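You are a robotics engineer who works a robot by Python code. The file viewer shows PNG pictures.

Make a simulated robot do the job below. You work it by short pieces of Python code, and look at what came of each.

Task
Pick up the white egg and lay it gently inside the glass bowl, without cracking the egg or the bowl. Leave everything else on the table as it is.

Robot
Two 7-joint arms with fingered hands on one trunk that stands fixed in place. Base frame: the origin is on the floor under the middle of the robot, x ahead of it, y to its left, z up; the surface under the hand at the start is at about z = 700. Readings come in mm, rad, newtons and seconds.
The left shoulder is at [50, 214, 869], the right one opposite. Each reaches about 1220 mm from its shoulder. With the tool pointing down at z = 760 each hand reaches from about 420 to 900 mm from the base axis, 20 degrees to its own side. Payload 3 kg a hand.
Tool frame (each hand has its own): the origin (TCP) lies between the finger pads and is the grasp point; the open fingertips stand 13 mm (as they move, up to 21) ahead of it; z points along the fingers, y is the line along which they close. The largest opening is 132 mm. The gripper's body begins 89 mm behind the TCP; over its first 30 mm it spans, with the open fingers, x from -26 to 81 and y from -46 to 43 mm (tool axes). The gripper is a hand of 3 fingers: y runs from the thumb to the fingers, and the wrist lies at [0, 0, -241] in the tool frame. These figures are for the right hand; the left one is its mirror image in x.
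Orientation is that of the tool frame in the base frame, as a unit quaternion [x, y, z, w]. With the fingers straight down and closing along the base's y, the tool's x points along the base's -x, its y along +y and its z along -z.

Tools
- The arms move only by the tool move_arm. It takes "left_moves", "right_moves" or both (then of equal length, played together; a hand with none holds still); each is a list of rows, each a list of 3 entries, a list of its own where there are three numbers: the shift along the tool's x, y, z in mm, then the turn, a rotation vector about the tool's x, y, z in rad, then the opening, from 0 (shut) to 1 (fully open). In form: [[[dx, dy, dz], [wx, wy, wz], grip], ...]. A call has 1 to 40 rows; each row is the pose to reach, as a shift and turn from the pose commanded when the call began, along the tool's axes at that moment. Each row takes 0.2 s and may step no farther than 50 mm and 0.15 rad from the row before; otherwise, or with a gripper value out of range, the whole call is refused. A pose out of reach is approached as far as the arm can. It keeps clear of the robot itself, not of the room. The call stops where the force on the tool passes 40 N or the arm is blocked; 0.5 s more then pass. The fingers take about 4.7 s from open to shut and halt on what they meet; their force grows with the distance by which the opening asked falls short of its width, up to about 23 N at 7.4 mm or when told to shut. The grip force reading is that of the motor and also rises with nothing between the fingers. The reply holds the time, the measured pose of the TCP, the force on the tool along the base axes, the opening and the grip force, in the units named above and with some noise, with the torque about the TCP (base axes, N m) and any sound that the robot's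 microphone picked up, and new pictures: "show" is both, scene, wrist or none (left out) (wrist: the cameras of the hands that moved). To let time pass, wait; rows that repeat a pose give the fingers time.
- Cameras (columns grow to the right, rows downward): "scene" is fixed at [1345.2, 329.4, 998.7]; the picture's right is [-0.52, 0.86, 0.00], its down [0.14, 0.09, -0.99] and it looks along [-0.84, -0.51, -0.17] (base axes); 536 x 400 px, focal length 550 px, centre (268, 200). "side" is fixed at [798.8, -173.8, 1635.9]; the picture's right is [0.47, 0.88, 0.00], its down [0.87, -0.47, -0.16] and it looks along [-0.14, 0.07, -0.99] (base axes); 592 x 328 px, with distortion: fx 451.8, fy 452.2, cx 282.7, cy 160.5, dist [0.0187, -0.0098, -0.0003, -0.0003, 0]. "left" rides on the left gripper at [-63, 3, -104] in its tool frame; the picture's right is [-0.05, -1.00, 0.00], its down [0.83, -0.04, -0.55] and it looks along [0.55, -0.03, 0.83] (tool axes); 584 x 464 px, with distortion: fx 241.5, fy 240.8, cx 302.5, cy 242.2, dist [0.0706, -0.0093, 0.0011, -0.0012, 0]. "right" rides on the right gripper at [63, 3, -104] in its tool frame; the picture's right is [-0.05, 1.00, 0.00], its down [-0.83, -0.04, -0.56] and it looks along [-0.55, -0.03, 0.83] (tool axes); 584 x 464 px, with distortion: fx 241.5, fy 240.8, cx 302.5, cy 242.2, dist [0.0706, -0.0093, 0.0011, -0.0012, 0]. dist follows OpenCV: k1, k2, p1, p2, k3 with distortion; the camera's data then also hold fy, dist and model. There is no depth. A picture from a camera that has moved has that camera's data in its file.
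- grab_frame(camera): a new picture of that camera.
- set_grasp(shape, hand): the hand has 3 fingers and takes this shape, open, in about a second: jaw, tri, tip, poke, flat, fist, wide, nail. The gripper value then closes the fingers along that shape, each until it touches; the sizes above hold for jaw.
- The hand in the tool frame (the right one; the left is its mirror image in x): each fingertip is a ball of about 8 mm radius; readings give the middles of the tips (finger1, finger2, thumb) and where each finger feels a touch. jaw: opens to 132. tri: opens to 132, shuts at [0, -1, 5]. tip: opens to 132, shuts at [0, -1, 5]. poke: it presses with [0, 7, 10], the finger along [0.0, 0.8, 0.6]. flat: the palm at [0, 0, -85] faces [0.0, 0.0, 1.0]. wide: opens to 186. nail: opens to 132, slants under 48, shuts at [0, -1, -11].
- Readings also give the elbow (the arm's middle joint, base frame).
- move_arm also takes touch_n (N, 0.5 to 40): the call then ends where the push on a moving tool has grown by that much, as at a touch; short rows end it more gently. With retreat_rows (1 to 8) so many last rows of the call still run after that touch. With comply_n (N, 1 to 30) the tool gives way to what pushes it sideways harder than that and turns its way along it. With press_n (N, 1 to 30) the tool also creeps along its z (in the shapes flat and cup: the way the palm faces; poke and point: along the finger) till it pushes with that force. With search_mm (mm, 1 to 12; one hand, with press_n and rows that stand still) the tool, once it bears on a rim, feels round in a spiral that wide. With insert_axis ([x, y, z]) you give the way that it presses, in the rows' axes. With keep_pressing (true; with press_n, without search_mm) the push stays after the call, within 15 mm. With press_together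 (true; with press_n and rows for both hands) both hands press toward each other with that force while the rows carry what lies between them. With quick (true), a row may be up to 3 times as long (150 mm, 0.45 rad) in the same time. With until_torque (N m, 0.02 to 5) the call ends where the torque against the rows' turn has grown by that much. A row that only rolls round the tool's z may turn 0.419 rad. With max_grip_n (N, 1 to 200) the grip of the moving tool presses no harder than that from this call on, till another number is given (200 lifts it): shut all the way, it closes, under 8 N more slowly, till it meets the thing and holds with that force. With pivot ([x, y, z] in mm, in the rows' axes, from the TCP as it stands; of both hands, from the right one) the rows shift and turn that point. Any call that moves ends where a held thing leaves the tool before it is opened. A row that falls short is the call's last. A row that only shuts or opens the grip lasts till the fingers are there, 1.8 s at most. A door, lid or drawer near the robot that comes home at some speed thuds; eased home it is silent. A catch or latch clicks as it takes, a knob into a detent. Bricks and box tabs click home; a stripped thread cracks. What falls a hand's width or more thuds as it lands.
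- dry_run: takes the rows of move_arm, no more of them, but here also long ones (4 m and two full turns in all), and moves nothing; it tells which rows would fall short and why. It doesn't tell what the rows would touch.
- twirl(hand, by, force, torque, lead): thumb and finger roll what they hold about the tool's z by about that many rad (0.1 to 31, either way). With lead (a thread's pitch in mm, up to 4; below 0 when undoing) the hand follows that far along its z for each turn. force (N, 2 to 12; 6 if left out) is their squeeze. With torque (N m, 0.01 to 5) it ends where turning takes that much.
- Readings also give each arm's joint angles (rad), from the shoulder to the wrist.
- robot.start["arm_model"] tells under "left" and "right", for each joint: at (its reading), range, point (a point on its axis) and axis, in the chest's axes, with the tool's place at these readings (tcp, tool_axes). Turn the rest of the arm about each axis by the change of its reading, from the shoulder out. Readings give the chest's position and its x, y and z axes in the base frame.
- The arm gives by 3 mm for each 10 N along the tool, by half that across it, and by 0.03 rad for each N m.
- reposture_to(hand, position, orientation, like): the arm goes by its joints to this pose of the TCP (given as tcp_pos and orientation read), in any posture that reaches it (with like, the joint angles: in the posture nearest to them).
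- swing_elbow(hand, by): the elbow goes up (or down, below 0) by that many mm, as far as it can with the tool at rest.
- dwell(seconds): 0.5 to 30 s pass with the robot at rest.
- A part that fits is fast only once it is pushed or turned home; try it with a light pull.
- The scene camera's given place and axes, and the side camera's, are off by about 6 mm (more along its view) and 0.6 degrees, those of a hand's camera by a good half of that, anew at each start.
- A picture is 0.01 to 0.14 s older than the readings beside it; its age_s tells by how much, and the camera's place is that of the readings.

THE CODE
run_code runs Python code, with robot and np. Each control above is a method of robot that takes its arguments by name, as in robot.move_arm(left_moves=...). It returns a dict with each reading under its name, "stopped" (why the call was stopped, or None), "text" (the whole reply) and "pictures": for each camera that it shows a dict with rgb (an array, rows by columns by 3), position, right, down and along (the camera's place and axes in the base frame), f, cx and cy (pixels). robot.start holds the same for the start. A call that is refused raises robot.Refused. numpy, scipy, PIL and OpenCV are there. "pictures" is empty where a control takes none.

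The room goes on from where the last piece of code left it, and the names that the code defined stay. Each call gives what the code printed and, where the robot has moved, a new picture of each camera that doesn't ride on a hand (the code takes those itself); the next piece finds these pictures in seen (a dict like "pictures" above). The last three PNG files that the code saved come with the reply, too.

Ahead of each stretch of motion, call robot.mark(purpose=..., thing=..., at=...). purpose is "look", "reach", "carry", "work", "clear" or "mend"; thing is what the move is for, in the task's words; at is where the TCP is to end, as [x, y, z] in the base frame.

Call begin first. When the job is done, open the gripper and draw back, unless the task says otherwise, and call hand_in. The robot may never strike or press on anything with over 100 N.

Request:
begin()

```text
The code runs in /workdir/runs/start0.
clock: 0.0
left_tcp_pos: [688.7, 134.6, 969.8]
left_orientation: [0.054, 0.999, 0.0, 0.0]
left_ft_force: [0.1, -0.8, -0.3]
left_ft_torque: [0.02, 0.01, -0.01]
left_grip_width: 132.0
left_grip_force: 0.0
left_shape: jaw
left_fingertips: [[-11.9, 74.3, 4.2], [11.6, 74.0, 4.3], [-0.3, -74.8, 4.1]]
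left_joint angles: [-0.138, 0.236, 0.012, 0.255, -0.017, 0.473, 1.59]
left_elbow: [455.4, 164.8, 1344.3]
right_tcp_pos: [538.1, -329.4, 946.9]
right_orientation: [0.053, 0.999, 0.0, 0.0]
right_ft_force: [-0.5, 0.0, -0.4]
right_ft_torque: [0.0, 0.02, 0.02]
right_grip_width: 131.7
right_grip_force: 0.1
right_shape: jaw
right_fingertips: [[12.0, 74.1, 5.2], [-11.9, 74.9, 5.1], [0.5, -74.9, 4.3]]
right_joint angles: [0.195, 0.117, 0.044, 0.436, -0.094, 0.349, -1.642]
right_elbow: [343.0, -290.9, 1388.5]
chest position: [0.2, 1.0, 953.1]
chest axes: [[1.0, 0.0, 0.0], [0.0, 1.0, 0.0], [0.0, 0.0, 1.0]]
at 0 s; pictures: scene, side
```

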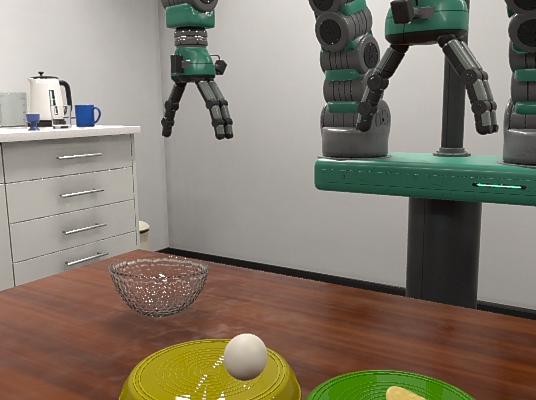

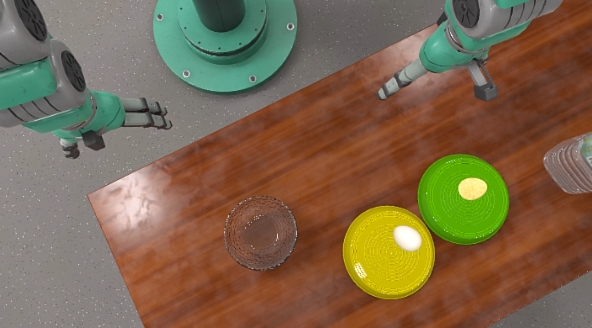

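```python
from PIL import Image
import cv2
print(robot.start.keys())
P={}
for c in ['scene','side','left','right']:
    r=robot.grab_frame(camera=c)
    p=r['pictures'][c];P[c]=p
    print(c,{k:v for k,v in p.items() if k!='rgb'})
def big(p,name,box=None,s=3):
    im=Image.fromarray(p['rgb'])
    if box: im=im.crop(box)
    im.resize((im.width*s,im.height*s),Image.BICUBIC).save(name)
big(P['scene'],'a.png',(90,230,490,400),3)
big(P['side'],'b.png',(200,130,530,320),4)
big(P['left'],'c.png',None,2)
print(robot.start['arm_model'])
```

```text
dict_keys(['stopped', 'text', 'clock', 'left_tcp_pos', 'left_orientation', 'left_ft_force', 'left_ft_torque', 'left_grip_width', 'left_grip_force', 'left_shape', 'left_fingertips', 'left_joint angles', 'left_elbow', 'right_tcp_pos', 'right_orientation', 'right_ft_force', 'right_ft_torque', 'right_grip_width', 'right_grip_force', 'right_shape', 'right_fingertips', 'right_joint angles', 'right_elbow', 'chest position', 'chest axes', 'pictures', 'arm_model'])
scene {'position': array([1345.2,  329.4,  998.7]), 'right': array([-0.5155,  0.8569,  0.    ]), 'down': array([ 0.1436,  0.0864, -0.9859]), 'along': array([-0.8448, -0.5082, -0.1676]), 'f': 549.5, 'cx': 268.0, 'cy': 200.0, 'age_s': 0.024}
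side {'position': array([ 798.8, -173.8, 1635.9]), 'right': array([0.4743, 0.8804, 0.    ]), 'down': array([ 0.8697, -0.4686, -0.1551]), 'along': array([-0.1366,  0.0736, -0.9879]), 'f': 451.8, 'cx': 282.7, 'cy': 160.5, 'fy': 452.2, 'dist': array([ 0.0187, -0.0098, -0.0003, -0.0003,  0.    ]), 'model': 'radial', 'age_s': 0.023}
left {'position': array([ 752. ,  131.7, 1074.1]), 'right': array([-5.470e-02, -9.985e-01, -4.000e-04]), 'down': array([-0.8306,  0.0453,  0.555 ]), 'along': array([-0.5542,  0.0307, -0.8318]), 'f': 241.5, 'cx': 302.5, 'cy': 242.2, 'fy': 240.8, 'dist': array([ 0.0706, -0.0093,  0.0011, -0.0012,  0.    ]), 'model': 'radial', 'age_s': 0.045}
right {'position': array([ 474.5, -319.7, 1050.5]), 'right': array([ 1.582e-01,  9.874e-01, -2.000e-04]), 'down': array([ 0.8216, -0.1316,  0.5546]), 'along': array([ 0.5476, -0.0878, -0.8321]), 'f': 241.5, 'cx': 302.5, 'cy': 242.2, 'fy': 240.8, 'dist': array([ 0.0706, -0.0093,  0.0011, -0.0012,  0.    ]), 'model': 'radial', 'age_s': 0.019}
{'left': {'at': [-0.13858, 0.23544, 0.01169, 0.25447, -0.01798, 0.47229, 1.58947], 'range': [[-2.46091, 2.46091], [-0.41888, 0.64577], [-0.62832, 0.62832], [-0.29671, 0.64577], [-2.86234, 2.86234], [-0.68068, 0.68068], [-3.00197, 3.00197]], 'point': [[50.0, 213.7, -85.0], [101.5, 206.6, 141.2], [199.1, 193.8, 256.5], [455.1, 164.5, 391.4], [529.3, 155.1, 379.9], [688.6, 134.9, 258.0], [688.6, 134.8, 198.0]], 'axis': [[0.0, 0.0, 1.0], [0.4146, 2.9712, 0.0], [-1.5069, 0.2103, 1.298], [0.4926, 3.9689, -0.0712], [-0.9804, 0.1244, 0.153], [0.3777, 2.9761, 0.0], [-0.0003, 0.0, 1.0]], 'slides': [False, False, False, False, False, False, False], 'tcp': [688.7, 134.8, 16.7], 'tool_axes': [[-0.9942, 0.1073, -0.0003], [0.1073, 0.9942, 0.0], [0.0003, 0.0, -1.0]]}, 'right': {'at': [0.19618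, 0.11624, 0.04346, 0.43703, -0.09442, 0.34854, -1.64183], 'range': [[-2.46091, 2.46091], [-0.41888, 0.64577], [-0.62832, 0.62832], [-0.29671, 0.64577], [-2.86234, 2.86234], [-0.68068, 0.68068], [-3.00197, 3.00197]], 'point': [[50.0, -213.8, -85.0], [75.7, -218.9, 149.0], [125.9, -232.2, 291.3], [343.9, -294.3, 434.4], [408.4, -305.9, 396.4], [537.4, -329.2, 234.3], [537.4, -329.2, 174.3]], 'axis': [[0.0, 0.0, -1.0], [0.5846, 2.9425, 0.0], [1.8435, -0.3663, -0.6837], [0.8928, 3.8854, 0.3259], [0.8514, -0.1536, -0.5015], [0.5324, 2.9524, -0.0003], [0.0, -0.0001, -1.0]], 'slides': [False, False, False, False, False, False, False], 'tcp': [537.4, -329.2, -7.1], 'tool_axes': [[-0.9942, 0.1071, 0.0], [0.1071, 0.9942, -0.0001], [0.0, -0.0001, -1.0]]}}
at 0 s; pictures: a.png, b.png, c.png
```

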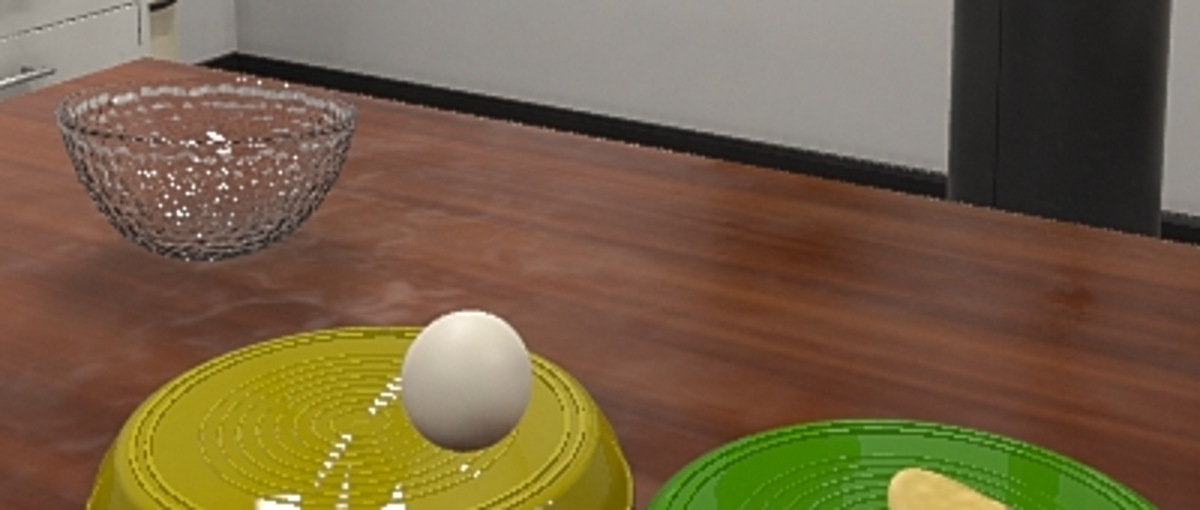

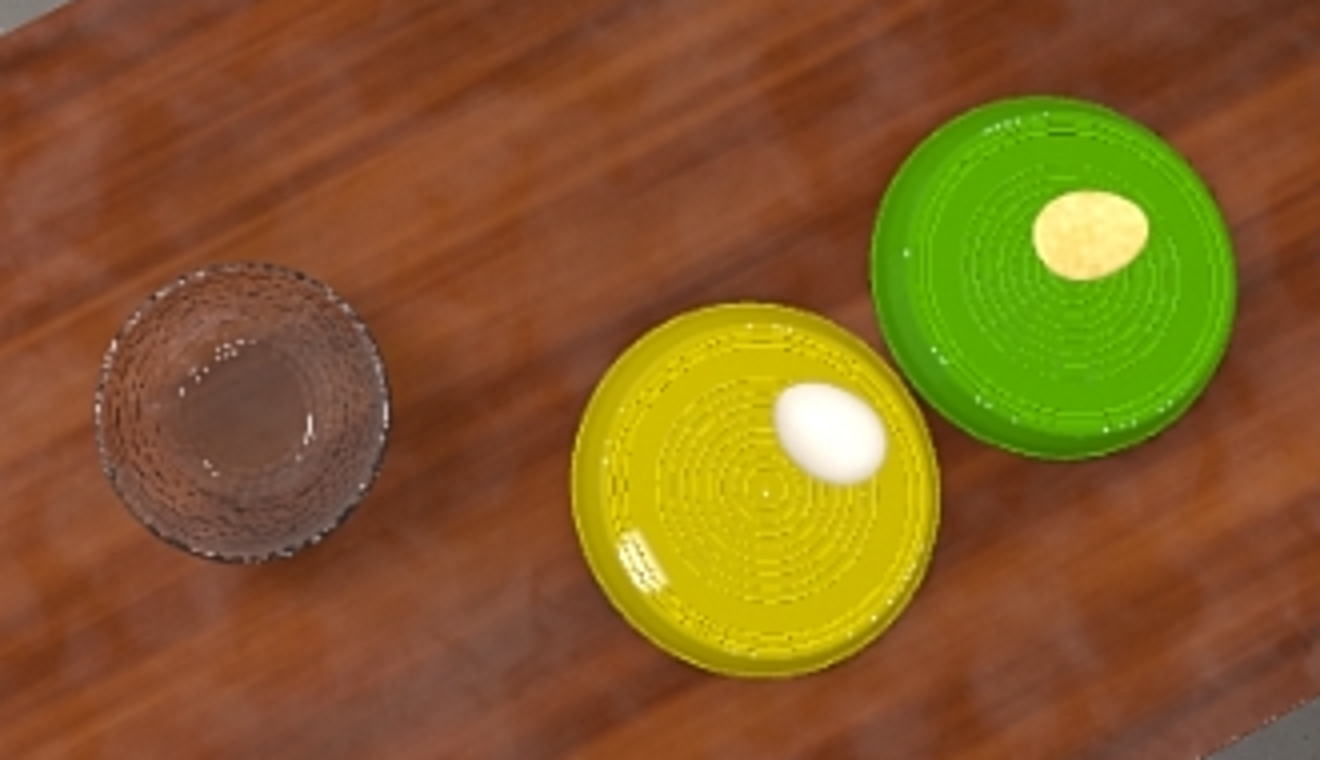

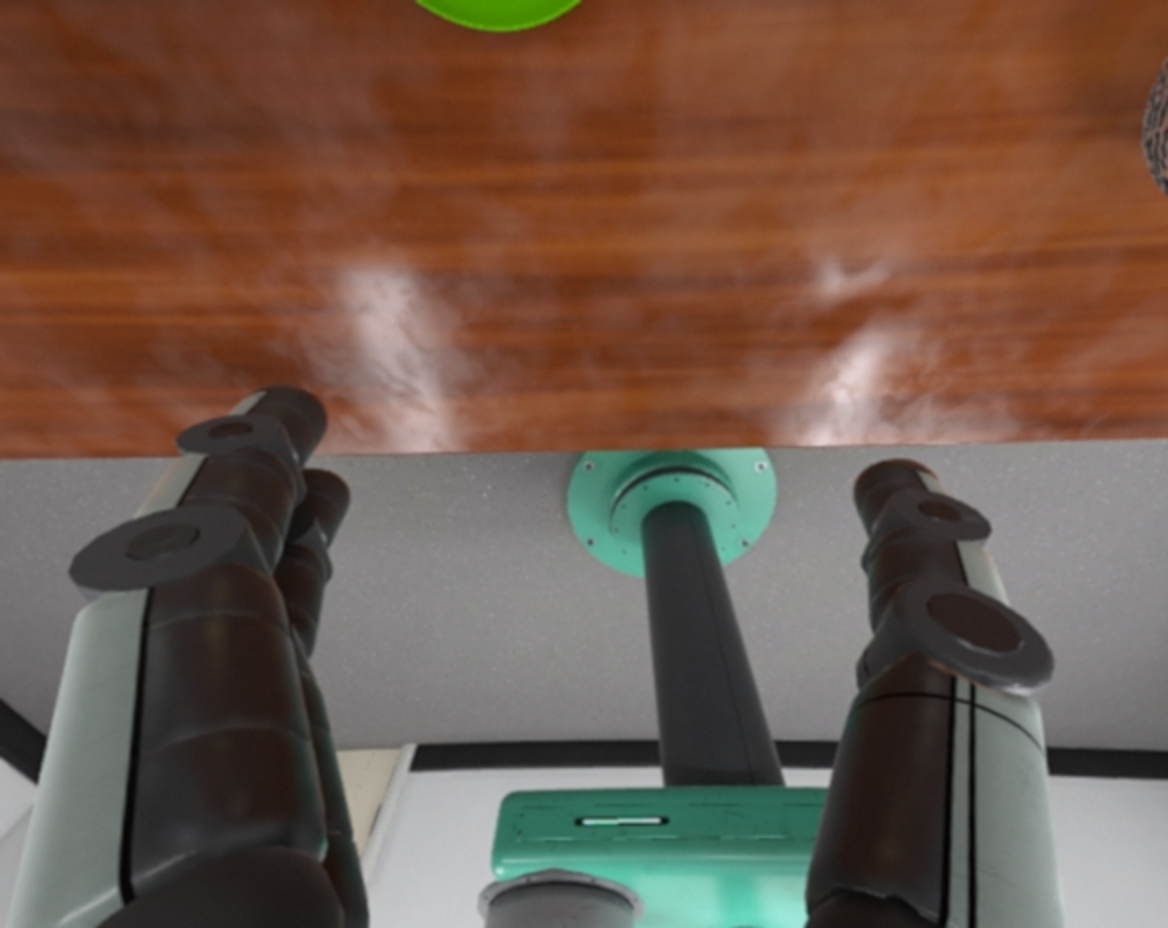

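```python
def ray(p,u,v):
    K=np.array([[p['f'],0,p['cx']],[0,p.get('fy',p['f']),p['cy']],[0,0,1.]])
    d=np.array(p.get('dist',np.zeros(5)),float)
    x,y=cv2.undistortPoints(np.array([[[u,v]]],float),K,d)[0,0]
    r=np.array(p['along'])+x*np.array(p['right'])+y*np.array(p['down'])
    return np.array(p['position'],float),r/np.linalg.norm(r)
def proj(p,X):
    X=np.atleast_2d(X).astype(float)
    R=np.array([p['right'],p['down'],p['along']])
    K=np.array([[p['f'],0,p['cx']],[0,p.get('fy',p['f']),p['cy']],[0,0,1.]])
    d=np.array(p.get('dist',np.zeros(5)),float)
    c=(X-p['position'])@R.T
    return cv2.projectPoints(c,np.zeros(3),np.zeros(3),K,d)[0][:,0]
def atz(p,u,v,z):
    o,r=ray(p,u,v);return o+r*(z-o[2])/r[2]
def tri(*rs):
    A=np.zeros((3,3));b=np.zeros(3)
    for o,r in rs:
        M=np.eye(3)-np.outer(r,r);A+=M;b+=M@o
    X=np.linalg.solve(A,b)
    return X,[np.linalg.norm(np.cross(X-o,r)) for o,r in rs]
sc=lambda x,y:(90+x/3-.5,230+y/3-.5)
sd=lambda x,y:(200+x/4-.5,130+y/4-.5)
print('egg',tri(ray(P['scene'],*sc(467,381)),ray(P['side'],*sd(830,433))))
print('plate c',tri(ray(P['scene'],*sc(357,423)),ray(P['side'],*sd(766,491))))
print('bowl rim c',tri(ray(P['scene'],*sc(207,112)),ray(P['side'],*sd(243,412))))
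big(P['right'],'c.png',None,2)
big(P['scene'],'a.png',(95,245,225,330),9)
big(P['side'],'b.png',(380,215,435,265),18)
```

```text
egg (array([918.55006463,  37.64819102, 751.00943127]), [np.float64(7.261114195163963), np.float64(7.261114195164066)])
plate c (array([9.30147657e+02, 2.07981166e-02, 7.31397486e+02]), [np.float64(7.334301598722425), np.float64(7.334301598722613)])
bowl rim c (array([ 775.22535638, -206.50365375,  770.69316328]), [np.float64(7.429258029575319), np.float64(7.429258029575305)])
at 0 s; pictures: c.png, a.png, b.png
```

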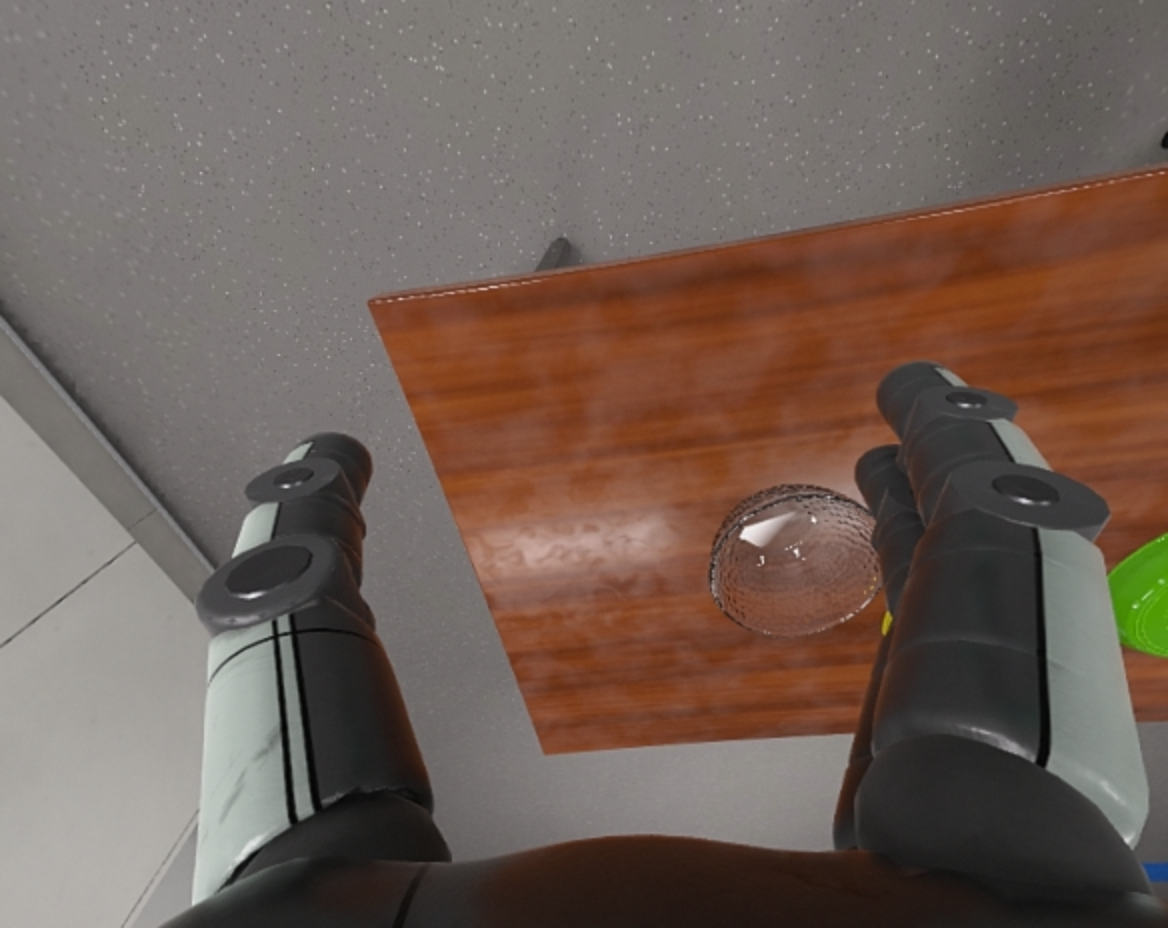

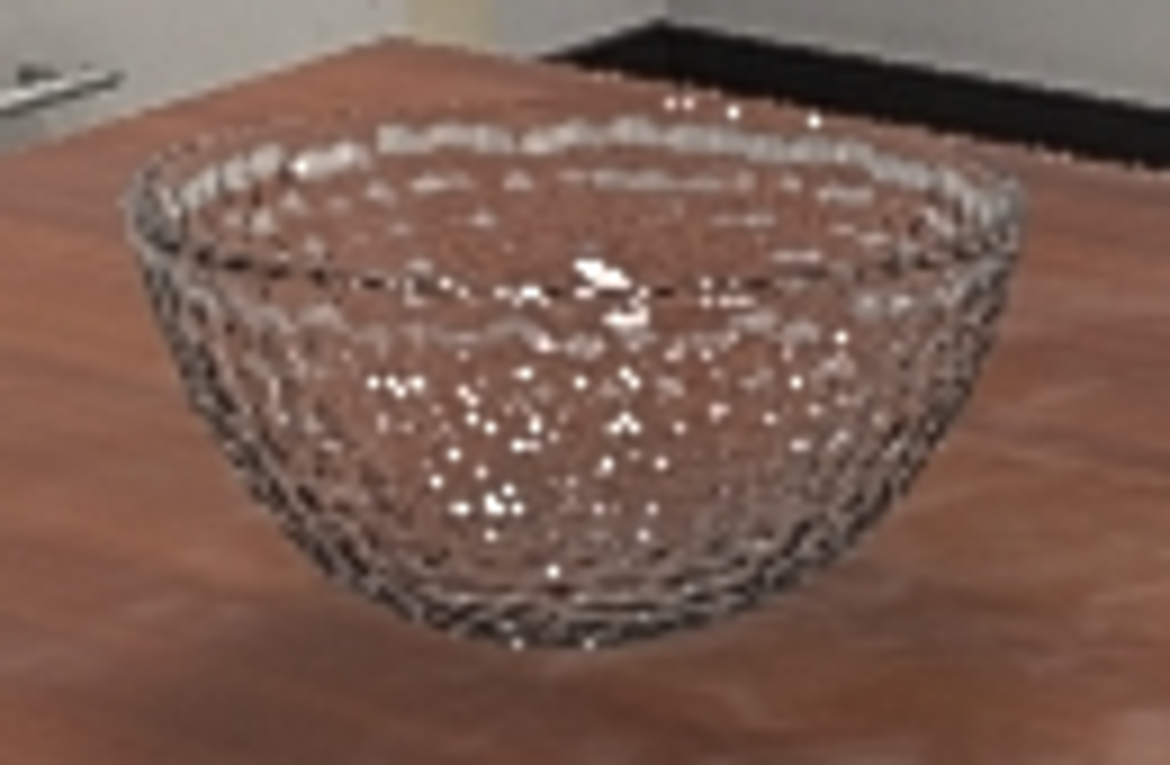

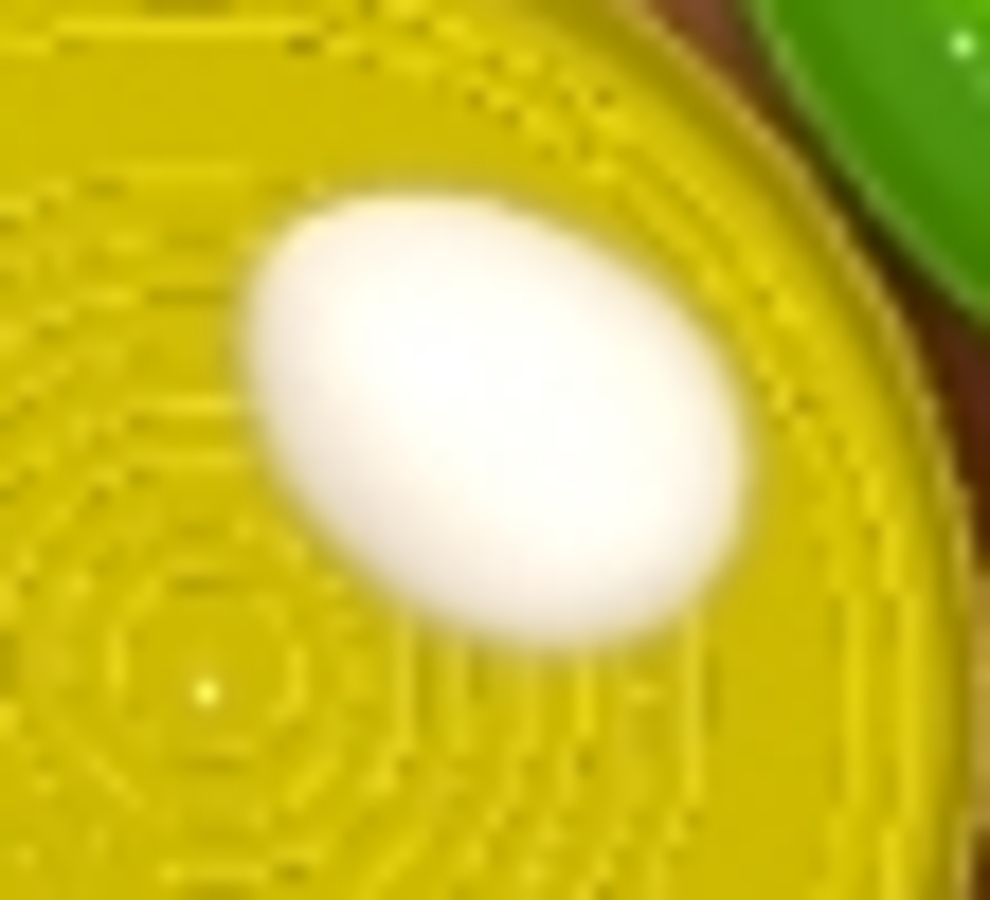

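```python
from scipy.spatial.transform import Rotation as Rot
from PIL import ImageDraw
S=robot.start
def tips(r,h):
    R=Rot.from_quat(r[h+'_orientation']).as_matrix()
    return np.array(r[h+'_tcp_pos'])+np.array(r[h+'_fingertips'])@R.T
def over(p,name,box,s,pts,rad=None):
    if box is None: box=(0,0,p['rgb'].shape[1],p['rgb'].shape[0])
    im=Image.fromarray(p['rgb']).crop(box);im=im.resize((im.width*s,im.height*s),Image.BICUBIC)
    d=ImageDraw.Draw(im)
    for X in pts:
        u,v=proj(p,X)[0]
        x=(u+.5-box[0])*s;y=(v+.5-box[1])*s
        rr=2 if rad is None else rad*p['f']/np.dot(X-p['position'],p['along'])*s
        d.ellipse((x-abs(rr),y-abs(rr),x+abs(rr),y+abs(rr)),outline=(255,0,0))
    im.save(name)
T=np.vstack([tips(S,'left'),tips(S,'right')]);print(T)
over(P['scene'],'a.png',(150,70,510,160),4,T,8)
over(P['side'],'b.png',(50,80,200,180),8,T,8)
over(P['side'],'c.png',(360,20,520,120),8,T,8)
```

```text
[[ 708.5396941   207.18434086  965.6       ]
 [ 685.14428259  209.41922797  965.5       ]
 [ 680.93532411   60.20349599  965.7       ]
 [ 534.00775612 -254.44625733  941.7       ]
 [ 557.85824122 -256.17956635  941.8       ]
 [ 529.67776541 -403.82664821  942.6       ]]
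at 0 s; pictures: a.png, b.png, c.png
```

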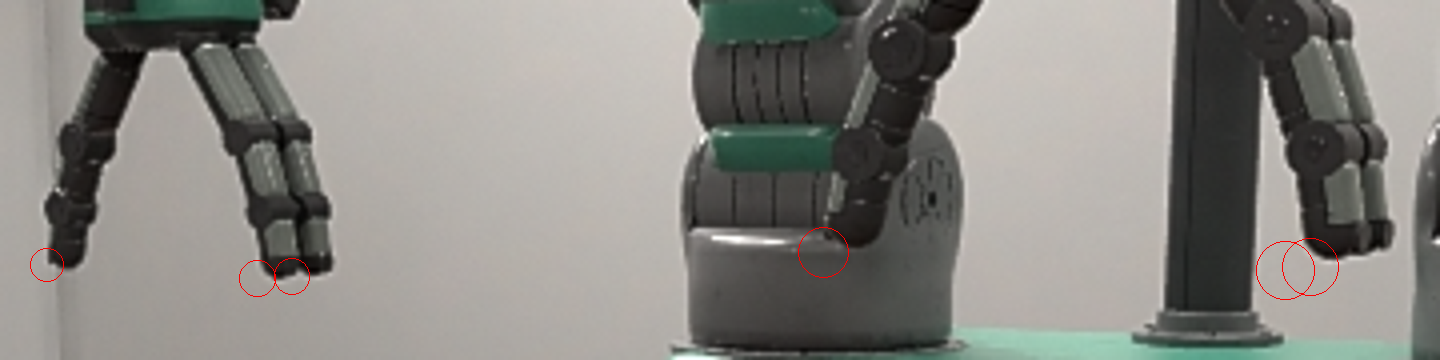

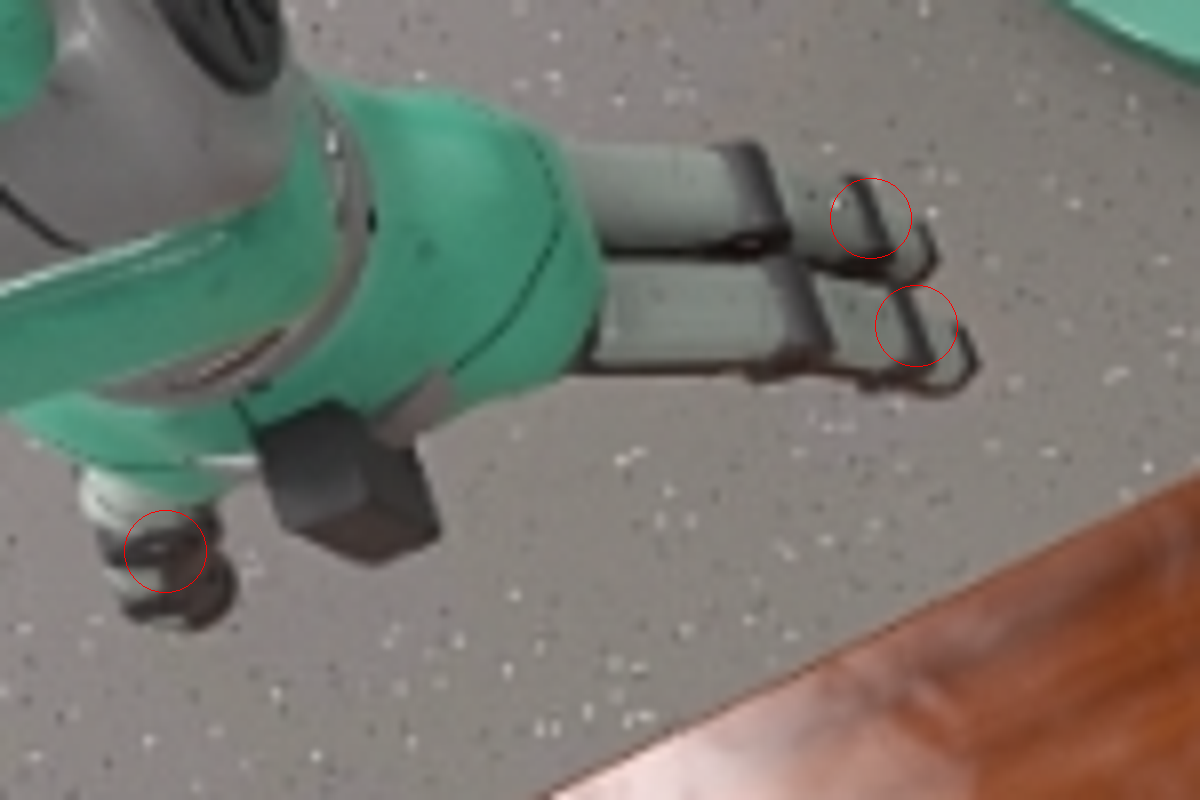

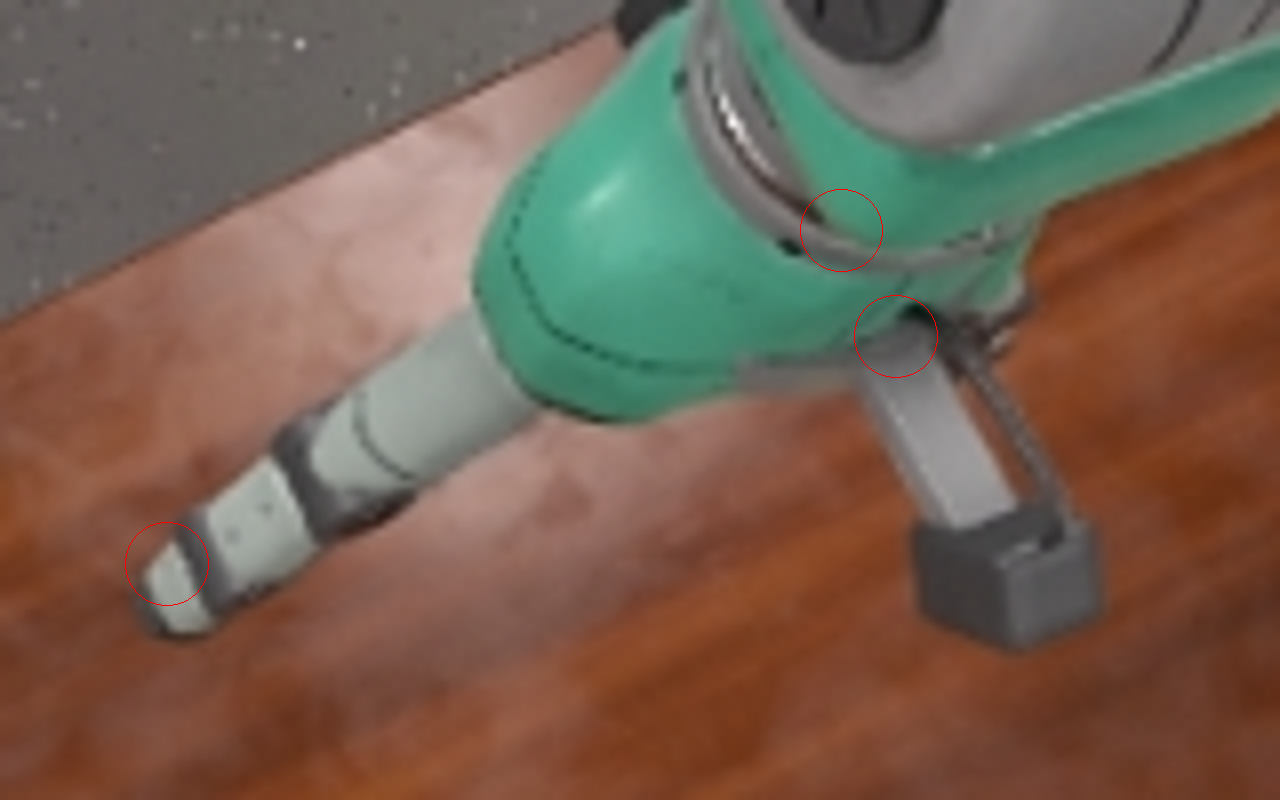

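```python
over(P['left'],'a.png',None,2,tips(S,'left'),8)
over(P['right'],'b.png',None,2,tips(S,'right'),8)
big(P['side'],'c.png',(70,175,310,285),5)
```

```text
at 0 s; pictures: a.png, b.png, c.png
```

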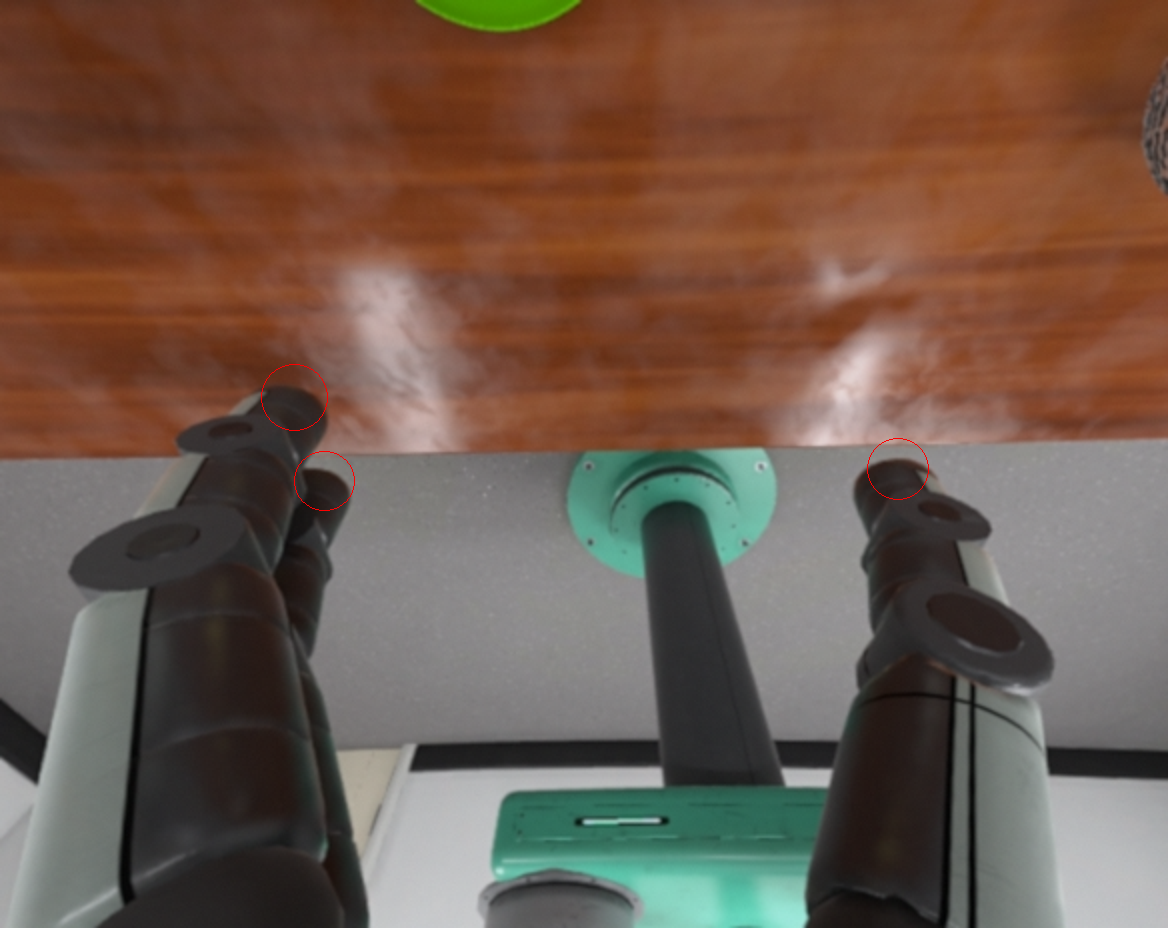

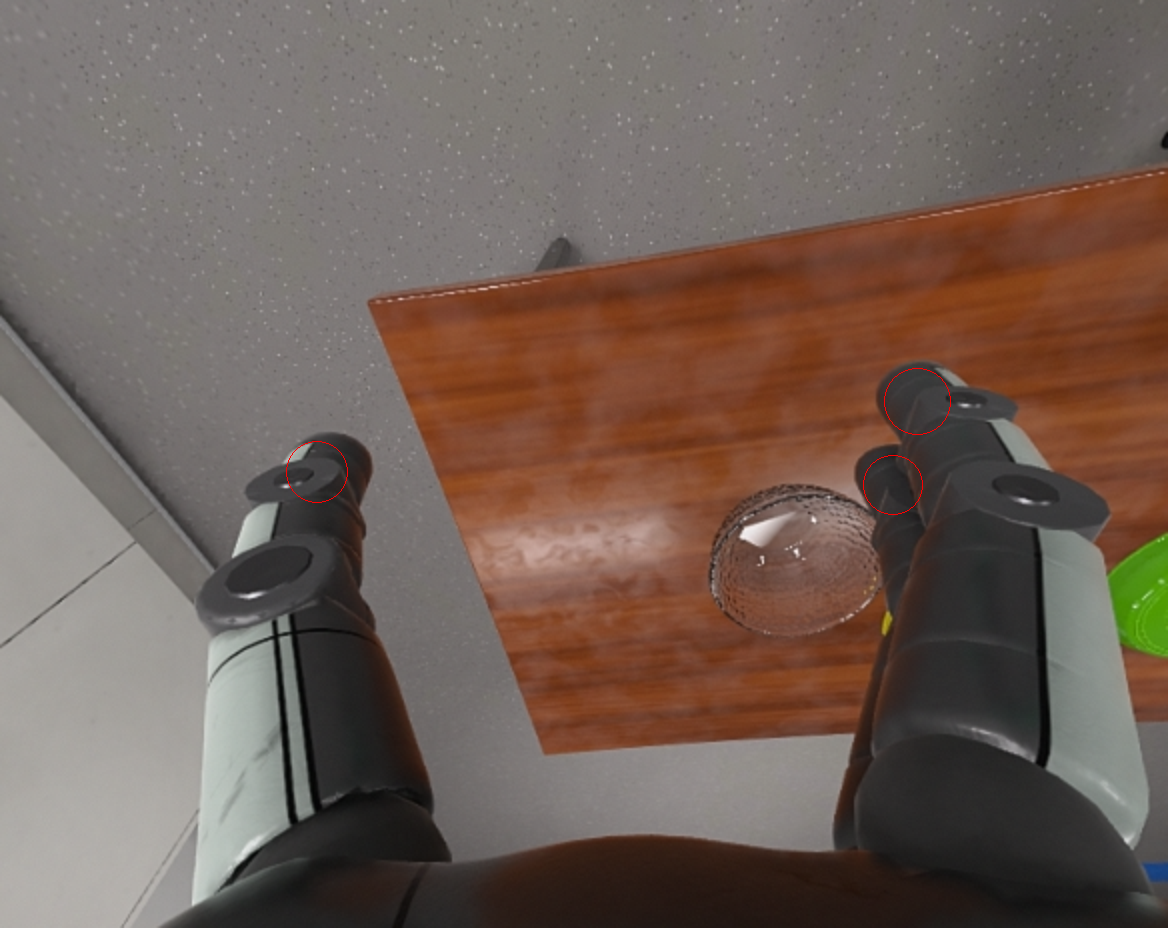

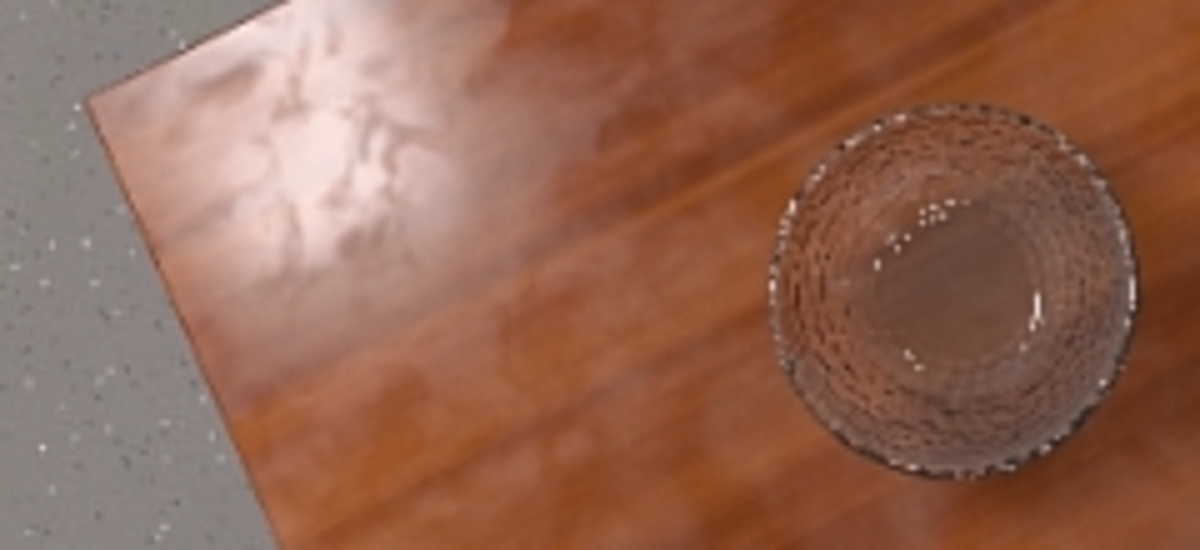

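```python
from scipy.optimize import least_squares
def adj(p,d):
    q=dict(p);R=np.array([p['right'],p['down'],p['along']]).T
    R2=R@Rot.from_rotvec(d[3:]).as_matrix()
    q['position']=np.array(p['position'])+R@d[:3]
    q['right'],q['down'],q['along']=R2.T
    return q
def px(box,s): return lambda x,y:np.array([box[0]+x/s-.5,box[1]+y/s-.5])
TL=tips(S,'left');TR=tips(S,'right')
a=px((150,70),4);b=px((50,80),8);c=px((360,20),8);h=px((0,0),2)
known=[('scene',TR[2],a(68,250),1),('scene',TR[1],a(280,260),1),('scene',TR[0],a(314,257),1),
('scene',TL[2],a(857,222),1),('scene',TL[0],a(1331,232),1.5),('scene',TL[1],a(1366,229),1.5),
('side',TR[0],b(896,245),1),('side',TR[1],b(938,355),1),('side',TR[2],b(192,588),1),('side',TL[2],c(180,596),1),
('left',TL[0],h(289,422),2),('left',TL[1],h(316,501),2),('left',TL[2],h(891,493),2),
('right',TR[0],h(917,398),2),('right',TR[1],h(890,478),2),('right',TR[2],h(334,467),2)]
free={'egg':[('scene',sc(467,381),.5),('side',sd(830,433),.5)],
'plate':[('scene',sc(357,423),1),('side',sd(766,491),1)],
'corner':[('scene',px((95,245),9)(395,35),1),('side',px((70,175),5)(84,101),.7),('right',h(369,302),1)]}
e=px((95,245),9);g=px((70,175),5)
rim=[('side',g(767,295)),('side',g(1140,288)),('side',g(955,101)),('side',g(955,480)),('side',g(824,158)),('side',g(1087,422)),
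('scene',e(124,207)),('scene',e(1028,205)),('scene',e(590,296)),('scene',e(300,273)),('scene',e(850,275)),('scene',e(600,108)),
('right',h(710,575)),('right',h(790,637)),('right',h(740,625)),('right',h(850,618)),('right',h(795,484)),('right',h(740,507)),('right',h(850,501))]
cams=['scene','side','left','right']
th=np.linspace(0,2*np.pi,1441)
def circ(c,r): return np.array(c)+r*np.c_[np.cos(th),np.sin(th),0*th]
def cdist(p,c,r,uv):
    q=proj(p,circ(c,r));i=np.argmin(((q[:-1]-uv)**2).sum(1));t=q[i+1]-q[i];t/=np.linalg.norm(t)
    d=uv-q[i];return t[0]*d[1]-t[1]*d[0]
def res(x):
    C={c:adj(P[c],x[6*i:6*i+6]) for i,c in enumerate(cams)}
    r=[]
    for i,c in enumerate(cams):
        k=1 if i<2 else .55
        r+=list(x[6*i:6*i+3]/(np.array([4,4,7])*k))+list(x[6*i+3:6*i+6]/(.008*k))
    for c,X,uv,s in known: r+=list((proj(C[c],X)[0]-uv)/s)
    for j,(n,ob) in enumerate(free.items()):
        for c,uv,s in ob: r+=list((proj(C[c],x[24+3*j:27+3*j])[0]-uv)/s)
    for c,uv in rim: r.append(cdist(C[c],x[33:36],x[36],uv)/1.)
    return np.array(r)
x0=np.r_[np.zeros(24),918,37,751,930,0,731,540,-490,700,775,-206,770,70]
sol=least_squares(res,x0,x_scale=np.r_[np.tile([1,1,1,.002,.002,.002],4),np.ones(13)])
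np.set_printoptions(precision=3,suppress=True,linewidth=150)
x=sol.x;print(x[:24].reshape(4,6));print(x[24:36].reshape(4,3),x[36]);print(sol.fun)
D={c:x[6*i:6*i+6] for i,c in enumerate(cams)}
C={c:adj(P[c],D[c]) for c in cams}
print(np.sqrt(np.diag(np.linalg.inv(sol.jac.T@sol.jac)))[24:])
# egg outline
im=P['side']['rgb'].astype(float)
crop=cv2.resize(im[215:265,380:435],None,fx=10,fy=10,interpolation=cv2.INTER_CUBIC)
m=(crop[...,2]>115).astype(np.uint8)
cs=max(cv2.findContours(m,cv2.RETR_EXTERNAL,cv2.CHAIN_APPROX_NONE)[0],key=len)[:,0]
pts=np.array([atz(C['side'],380+(u+.5)/10-.5,215+(v+.5)/10-.5,x[26]) for u,v in cs])
print(cv2.fitEllipse(pts[:,:2].astype(np.float32)))
```

```text
[[-5.065  9.837  7.097  0.002 -0.007  0.003]
 [-0.943  0.63   1.201  0.01  -0.005  0.002]
 [ 1.439 -5.115  0.01   0.003  0.001 -0.001]
 [-1.036  2.164 -3.217  0.003 -0.003  0.001]]
[[ 913.487   31.844  741.535]
 [ 925.248   -5.846  721.812]
 [ 528.775 -496.409  698.619]
 [ 766.949 -213.141  764.654]] 73.23139054758629
[-1.266  2.459  1.014  0.243 -0.902  0.395 -0.236  0.158  0.172  1.289 -0.676  0.23   0.654 -2.325  0.003  0.591  0.215 -0.165 -0.471  0.984 -0.835
  0.795 -0.657  0.29   0.645 -0.218  0.579 -0.051  0.77   0.201  0.242 -0.01  -0.082 -0.    -1.825  0.126 -0.006  1.241  0.358  0.892 -0.044  0.071
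  1.402  0.014 -0.225 -0.396  0.467  0.117  0.089 -0.77  -0.427 -0.531  0.389  0.097 -0.841 -0.11   0.085 -0.011 -0.069  0.152  0.033 -0.003 -0.024
  0.06  -0.372 -0.529  0.653  0.446 -0.24  -0.592 -1.757 -0.609 -2.059 -0.185 -2.604 -0.038  0.006  0.127 -2.001 -3.335 -0.253 -5.131 -2.329  3.494
  1.378  2.274  5.743  4.785 -1.832]
[1.87  1.415 1.568 2.237 1.877 2.005 1.389 1.751 2.603 1.177 1.138 1.27  0.524]
((913.214111328125, 32.201202392578125), (43.77687072753906, 57.37040328979492), 117.77738189697266)
at 0 s; pictures: none, as the robot has not moved
```

```python
rim=[r for i,r in enumerate(rim) if i not in (11,16,17,18)]
sol=least_squares(res,x0,x_scale=np.r_[np.tile([1,1,1,.002,.002,.002],4),np.ones(13)])
x=sol.x;print(x[:24].reshape(4,6));print(x[24:36].reshape(4,3),x[36]);print(sol.fun[-14:])
D={c:x[6*i:6*i+6] for i,c in enumerate(cams)}
C={c:adj(P[c],D[c]) for c in cams}
EGG=x[24:27].copy();BOWL=x[33:36].copy();RB=x[36]
def ori(az,lean):
    R0=np.array([[-1,0,0],[0,1,0],[0,0,-1.]])
    return Rot.from_euler('z',az,degrees=True).as_matrix()@Rot.from_euler('y',-lean,degrees=True).as_matrix()@R0
cur={h_:(np.array(S[h_+'_tcp_pos']),Rot.from_quat(S[h_+'_orientation']).as_matrix()) for h_ in ['left','right']}
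def row(hand,p,R,g):
    p0,R0=cur[hand]
    return [list(map(float,R0.T@(np.array(p)-p0))),list(map(float,Rot.from_matrix(R0.T@R).as_rotvec())),float(g)]
print(ori(28,20))
for hand in ['left','right']:
    for lean in [0,10,15,20,25,30]:
        R=ori(28,lean);G=EGG-8*R[:,2]
        r=robot.dry_run(**{hand+'_moves':[row(hand,G-70*R[:,2],R,.5),row(hand,G,R,.5),row(hand,G+[0,0,40],R,.5)]})
        print(hand,lean,r['text'])
```

```text
[[-4.482  4.534  8.677 -0.004 -0.008  0.008]
 [-1.874 -0.825 -1.61   0.007 -0.002  0.001]
 [ 1.439 -5.115  0.01   0.003  0.001 -0.001]
 [-1.717  1.491 -3.626  0.001  0.    -0.   ]]
[[ 915.941   32.505  745.29 ]
 [ 927.685   -5.086  725.76 ]
 [ 530.054 -496.566  698.178]
 [ 770.881 -211.124  769.31 ]] 71.44769550583861
[-0.711 -0.82   0.273 -0.822 -0.14   0.402  2.03  -0.683 -2.207  1.333  0.438  0.955 -0.168 -0.546]
[[-0.83  -0.469  0.302]
 [-0.441  0.883  0.161]
 [-0.342  0.    -0.94 ]]
left 0 left hand would fall short: row 1, 2, 3 (row 1: joint 6 at its end (1 is at the shoulder); short by 107.0 mm and 0.209 rad; no clear posture reaches the last pose from here; it does with the tool turned by [-0.07, -0.244, 0.0] rad about the base axes)
left fingertips at the last pose, as now bent (base frame): [[892.0, 104.0, 789.0], [871.0, 93.0, 789.0], [951.0, -33.0, 790.0]]
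left 10 left hand would fall short: row 1, 2, 3 (row 1: the arm can't take that pose from this posture; short by 46.0 mm and 0.105 rad; no clear posture reaches the last pose from here; it does with the tool turned by [-0.227, -0.122, -0.052] rad about the base axes)
left fingertips at the last pose, as now bent (base frame): [[891.0, 103.0, 791.0], [870.0, 92.0, 787.0], [951.0, -34.0, 790.0]]
left 15 left hand would fall short: row 1, 2, 3 (row 1: the arm can't take that pose from this posture; short by 9.0 mm and 0.017 rad; no clear posture reaches the last pose from here; it does with the tool turned by [-0.227, -0.122, -0.07] rad about the base axes)
left fingertips at the last pose, as now bent (base frame): [[891.0, 103.0, 792.0], [870.0, 92.0, 786.0], [950.0, -34.0, 790.0]]
left 20 every row is in reach
left fingertips at the last pose, as now bent (base frame): [[890.0, 103.0, 793.0], [870.0, 92.0, 785.0], [950.0, -34.0, 790.0]]
left 25 every row is in reach
left fingertips at the last pose, as now bent (base frame): [[890.0, 103.0, 794.0], [871.0, 92.0, 784.0], [950.0, -34.0, 790.0]]
left 30 every row is in reach
left fingertips at the last pose, as now bent (base frame): [[889.0, 102.0, 795.0], [871.0, 93.0, 783.0], [949.0, -34.0, 789.0]]
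right 0 right hand would fall short: row 1, 2, 3 (row 1: joint 6 at its end (1 is at the shoulder); short by 118.0 mm and 0.122 rad; no clear posture reaches the last pose from here; it does with the tool turned by [0.244, -0.471, 0.0] rad about the base axes)
right fingertips at the last pose, as now bent (base frame): [[870.0, 92.0, 788.0], [892.0, 103.0, 788.0], [951.0, -34.0, 789.0]]
right 10 right hand would fall short: row 1, 2, 3 (row 1: the arm can't take that pose from this posture; short by 44.0 mm and 0.052 rad; no clear posture reaches the last pose from here; it does with the tool turned by [0.122, -0.227, 0.0] rad about the base axes)
right fingertips at the last pose, as now bent (base frame): [[870.0, 92.0, 786.0], [891.0, 103.0, 790.0], [950.0, -34.0, 789.0]]
right 15 right hand would fall short: row 2, 3 (row 2: the arm can't take that pose from this posture; short by 58.0 mm and 0.0 rad; no clear posture reaches the last pose from here; it does with the tool turned by [0.244, -0.087, 0.052] rad about the base axes)
right fingertips at the last pose, as now bent (base frame): [[870.0, 92.0, 785.0], [891.0, 103.0, 791.0], [950.0, -35.0, 789.0]]
right 20 every row is in reach
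right fingertips at the last pose, as now bent (base frame): [[870.0, 92.0, 784.0], [890.0, 102.0, 792.0], [950.0, -35.0, 789.0]]
right 25 every row is in reach
right fingertips at the last pose, as now bent (base frame): [[870.0, 92.0, 783.0], [890.0, 102.0, 793.0], [949.0, -35.0, 789.0]]
right 30 every row is in reach
right fingertips at the last pose, as now bent (base frame): [[871.0, 92.0, 782.0], [889.0, 102.0, 794.0], [949.0, -35.0, 788.0]]
at 0 s; pictures: scene, side
```

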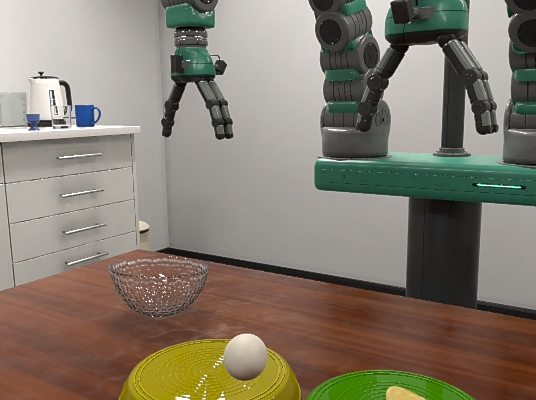

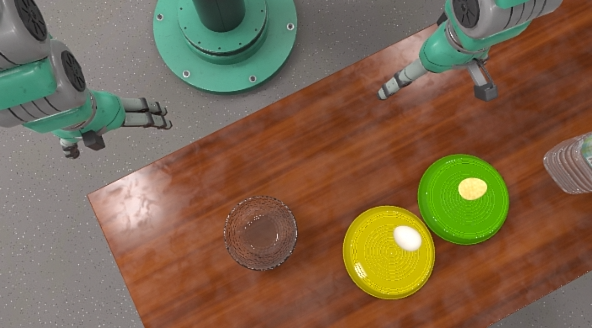

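```python
for hand in ['left','right']:
  for az in [28,10,-10]:
    R=ori(28,21);G=EGG-8*R[:,2];R2=ori(az,21);B=np.r_[BOWL[:2],727]-8*R2[:,2]
    r=robot.dry_run(**{hand+'_moves':[row(hand,G-70*R[:,2],R,.5),row(hand,G,R,.5),row(hand,G+[-10,-5,60],R,.5),row(hand,B+[0,0,100],R2,.5),row(hand,B,R2,.5)]})
    print(hand,az,r['text'].split('\n')[0])
def overc(p,name,box,s,curves):
    if box is None: box=(0,0,p['rgb'].shape[1],p['rgb'].shape[0])
    im=Image.fromarray(p['rgb']).crop(box);im=im.resize((im.width*s,im.height*s),Image.BICUBIC)
    d=ImageDraw.Draw(im)
    for cu in curves:
        q=(proj(p,cu)+.5-np.array(box[:2]))*s
        d.line([tuple(t) for t in q],fill=(0,255,255))
    im.save(name)
prof=[(700,27),(705,38),(712,47),(720,54),(735,63),(750,68),(769,71.5)]
overc(C['scene'],'a.png',(95,245,225,330),9,[circ([*BOWL[:2],z],r) for z,r in prof])
overc(C['right'],'b.png',(340,225,460,330),9,[circ([*BOWL[:2],z],r) for z,r in prof])
big(P['scene'],'c.png',(140,0,260,150),6)
```

```text
left 28 every row is in reach
left 10 every row is in reach
left -10 every row is in reach
right 28 every row is in reach
right 10 every row is in reach
right -10 every row is in reach
at 0 s; pictures: scene, side, a.png, b.png, c.png
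```

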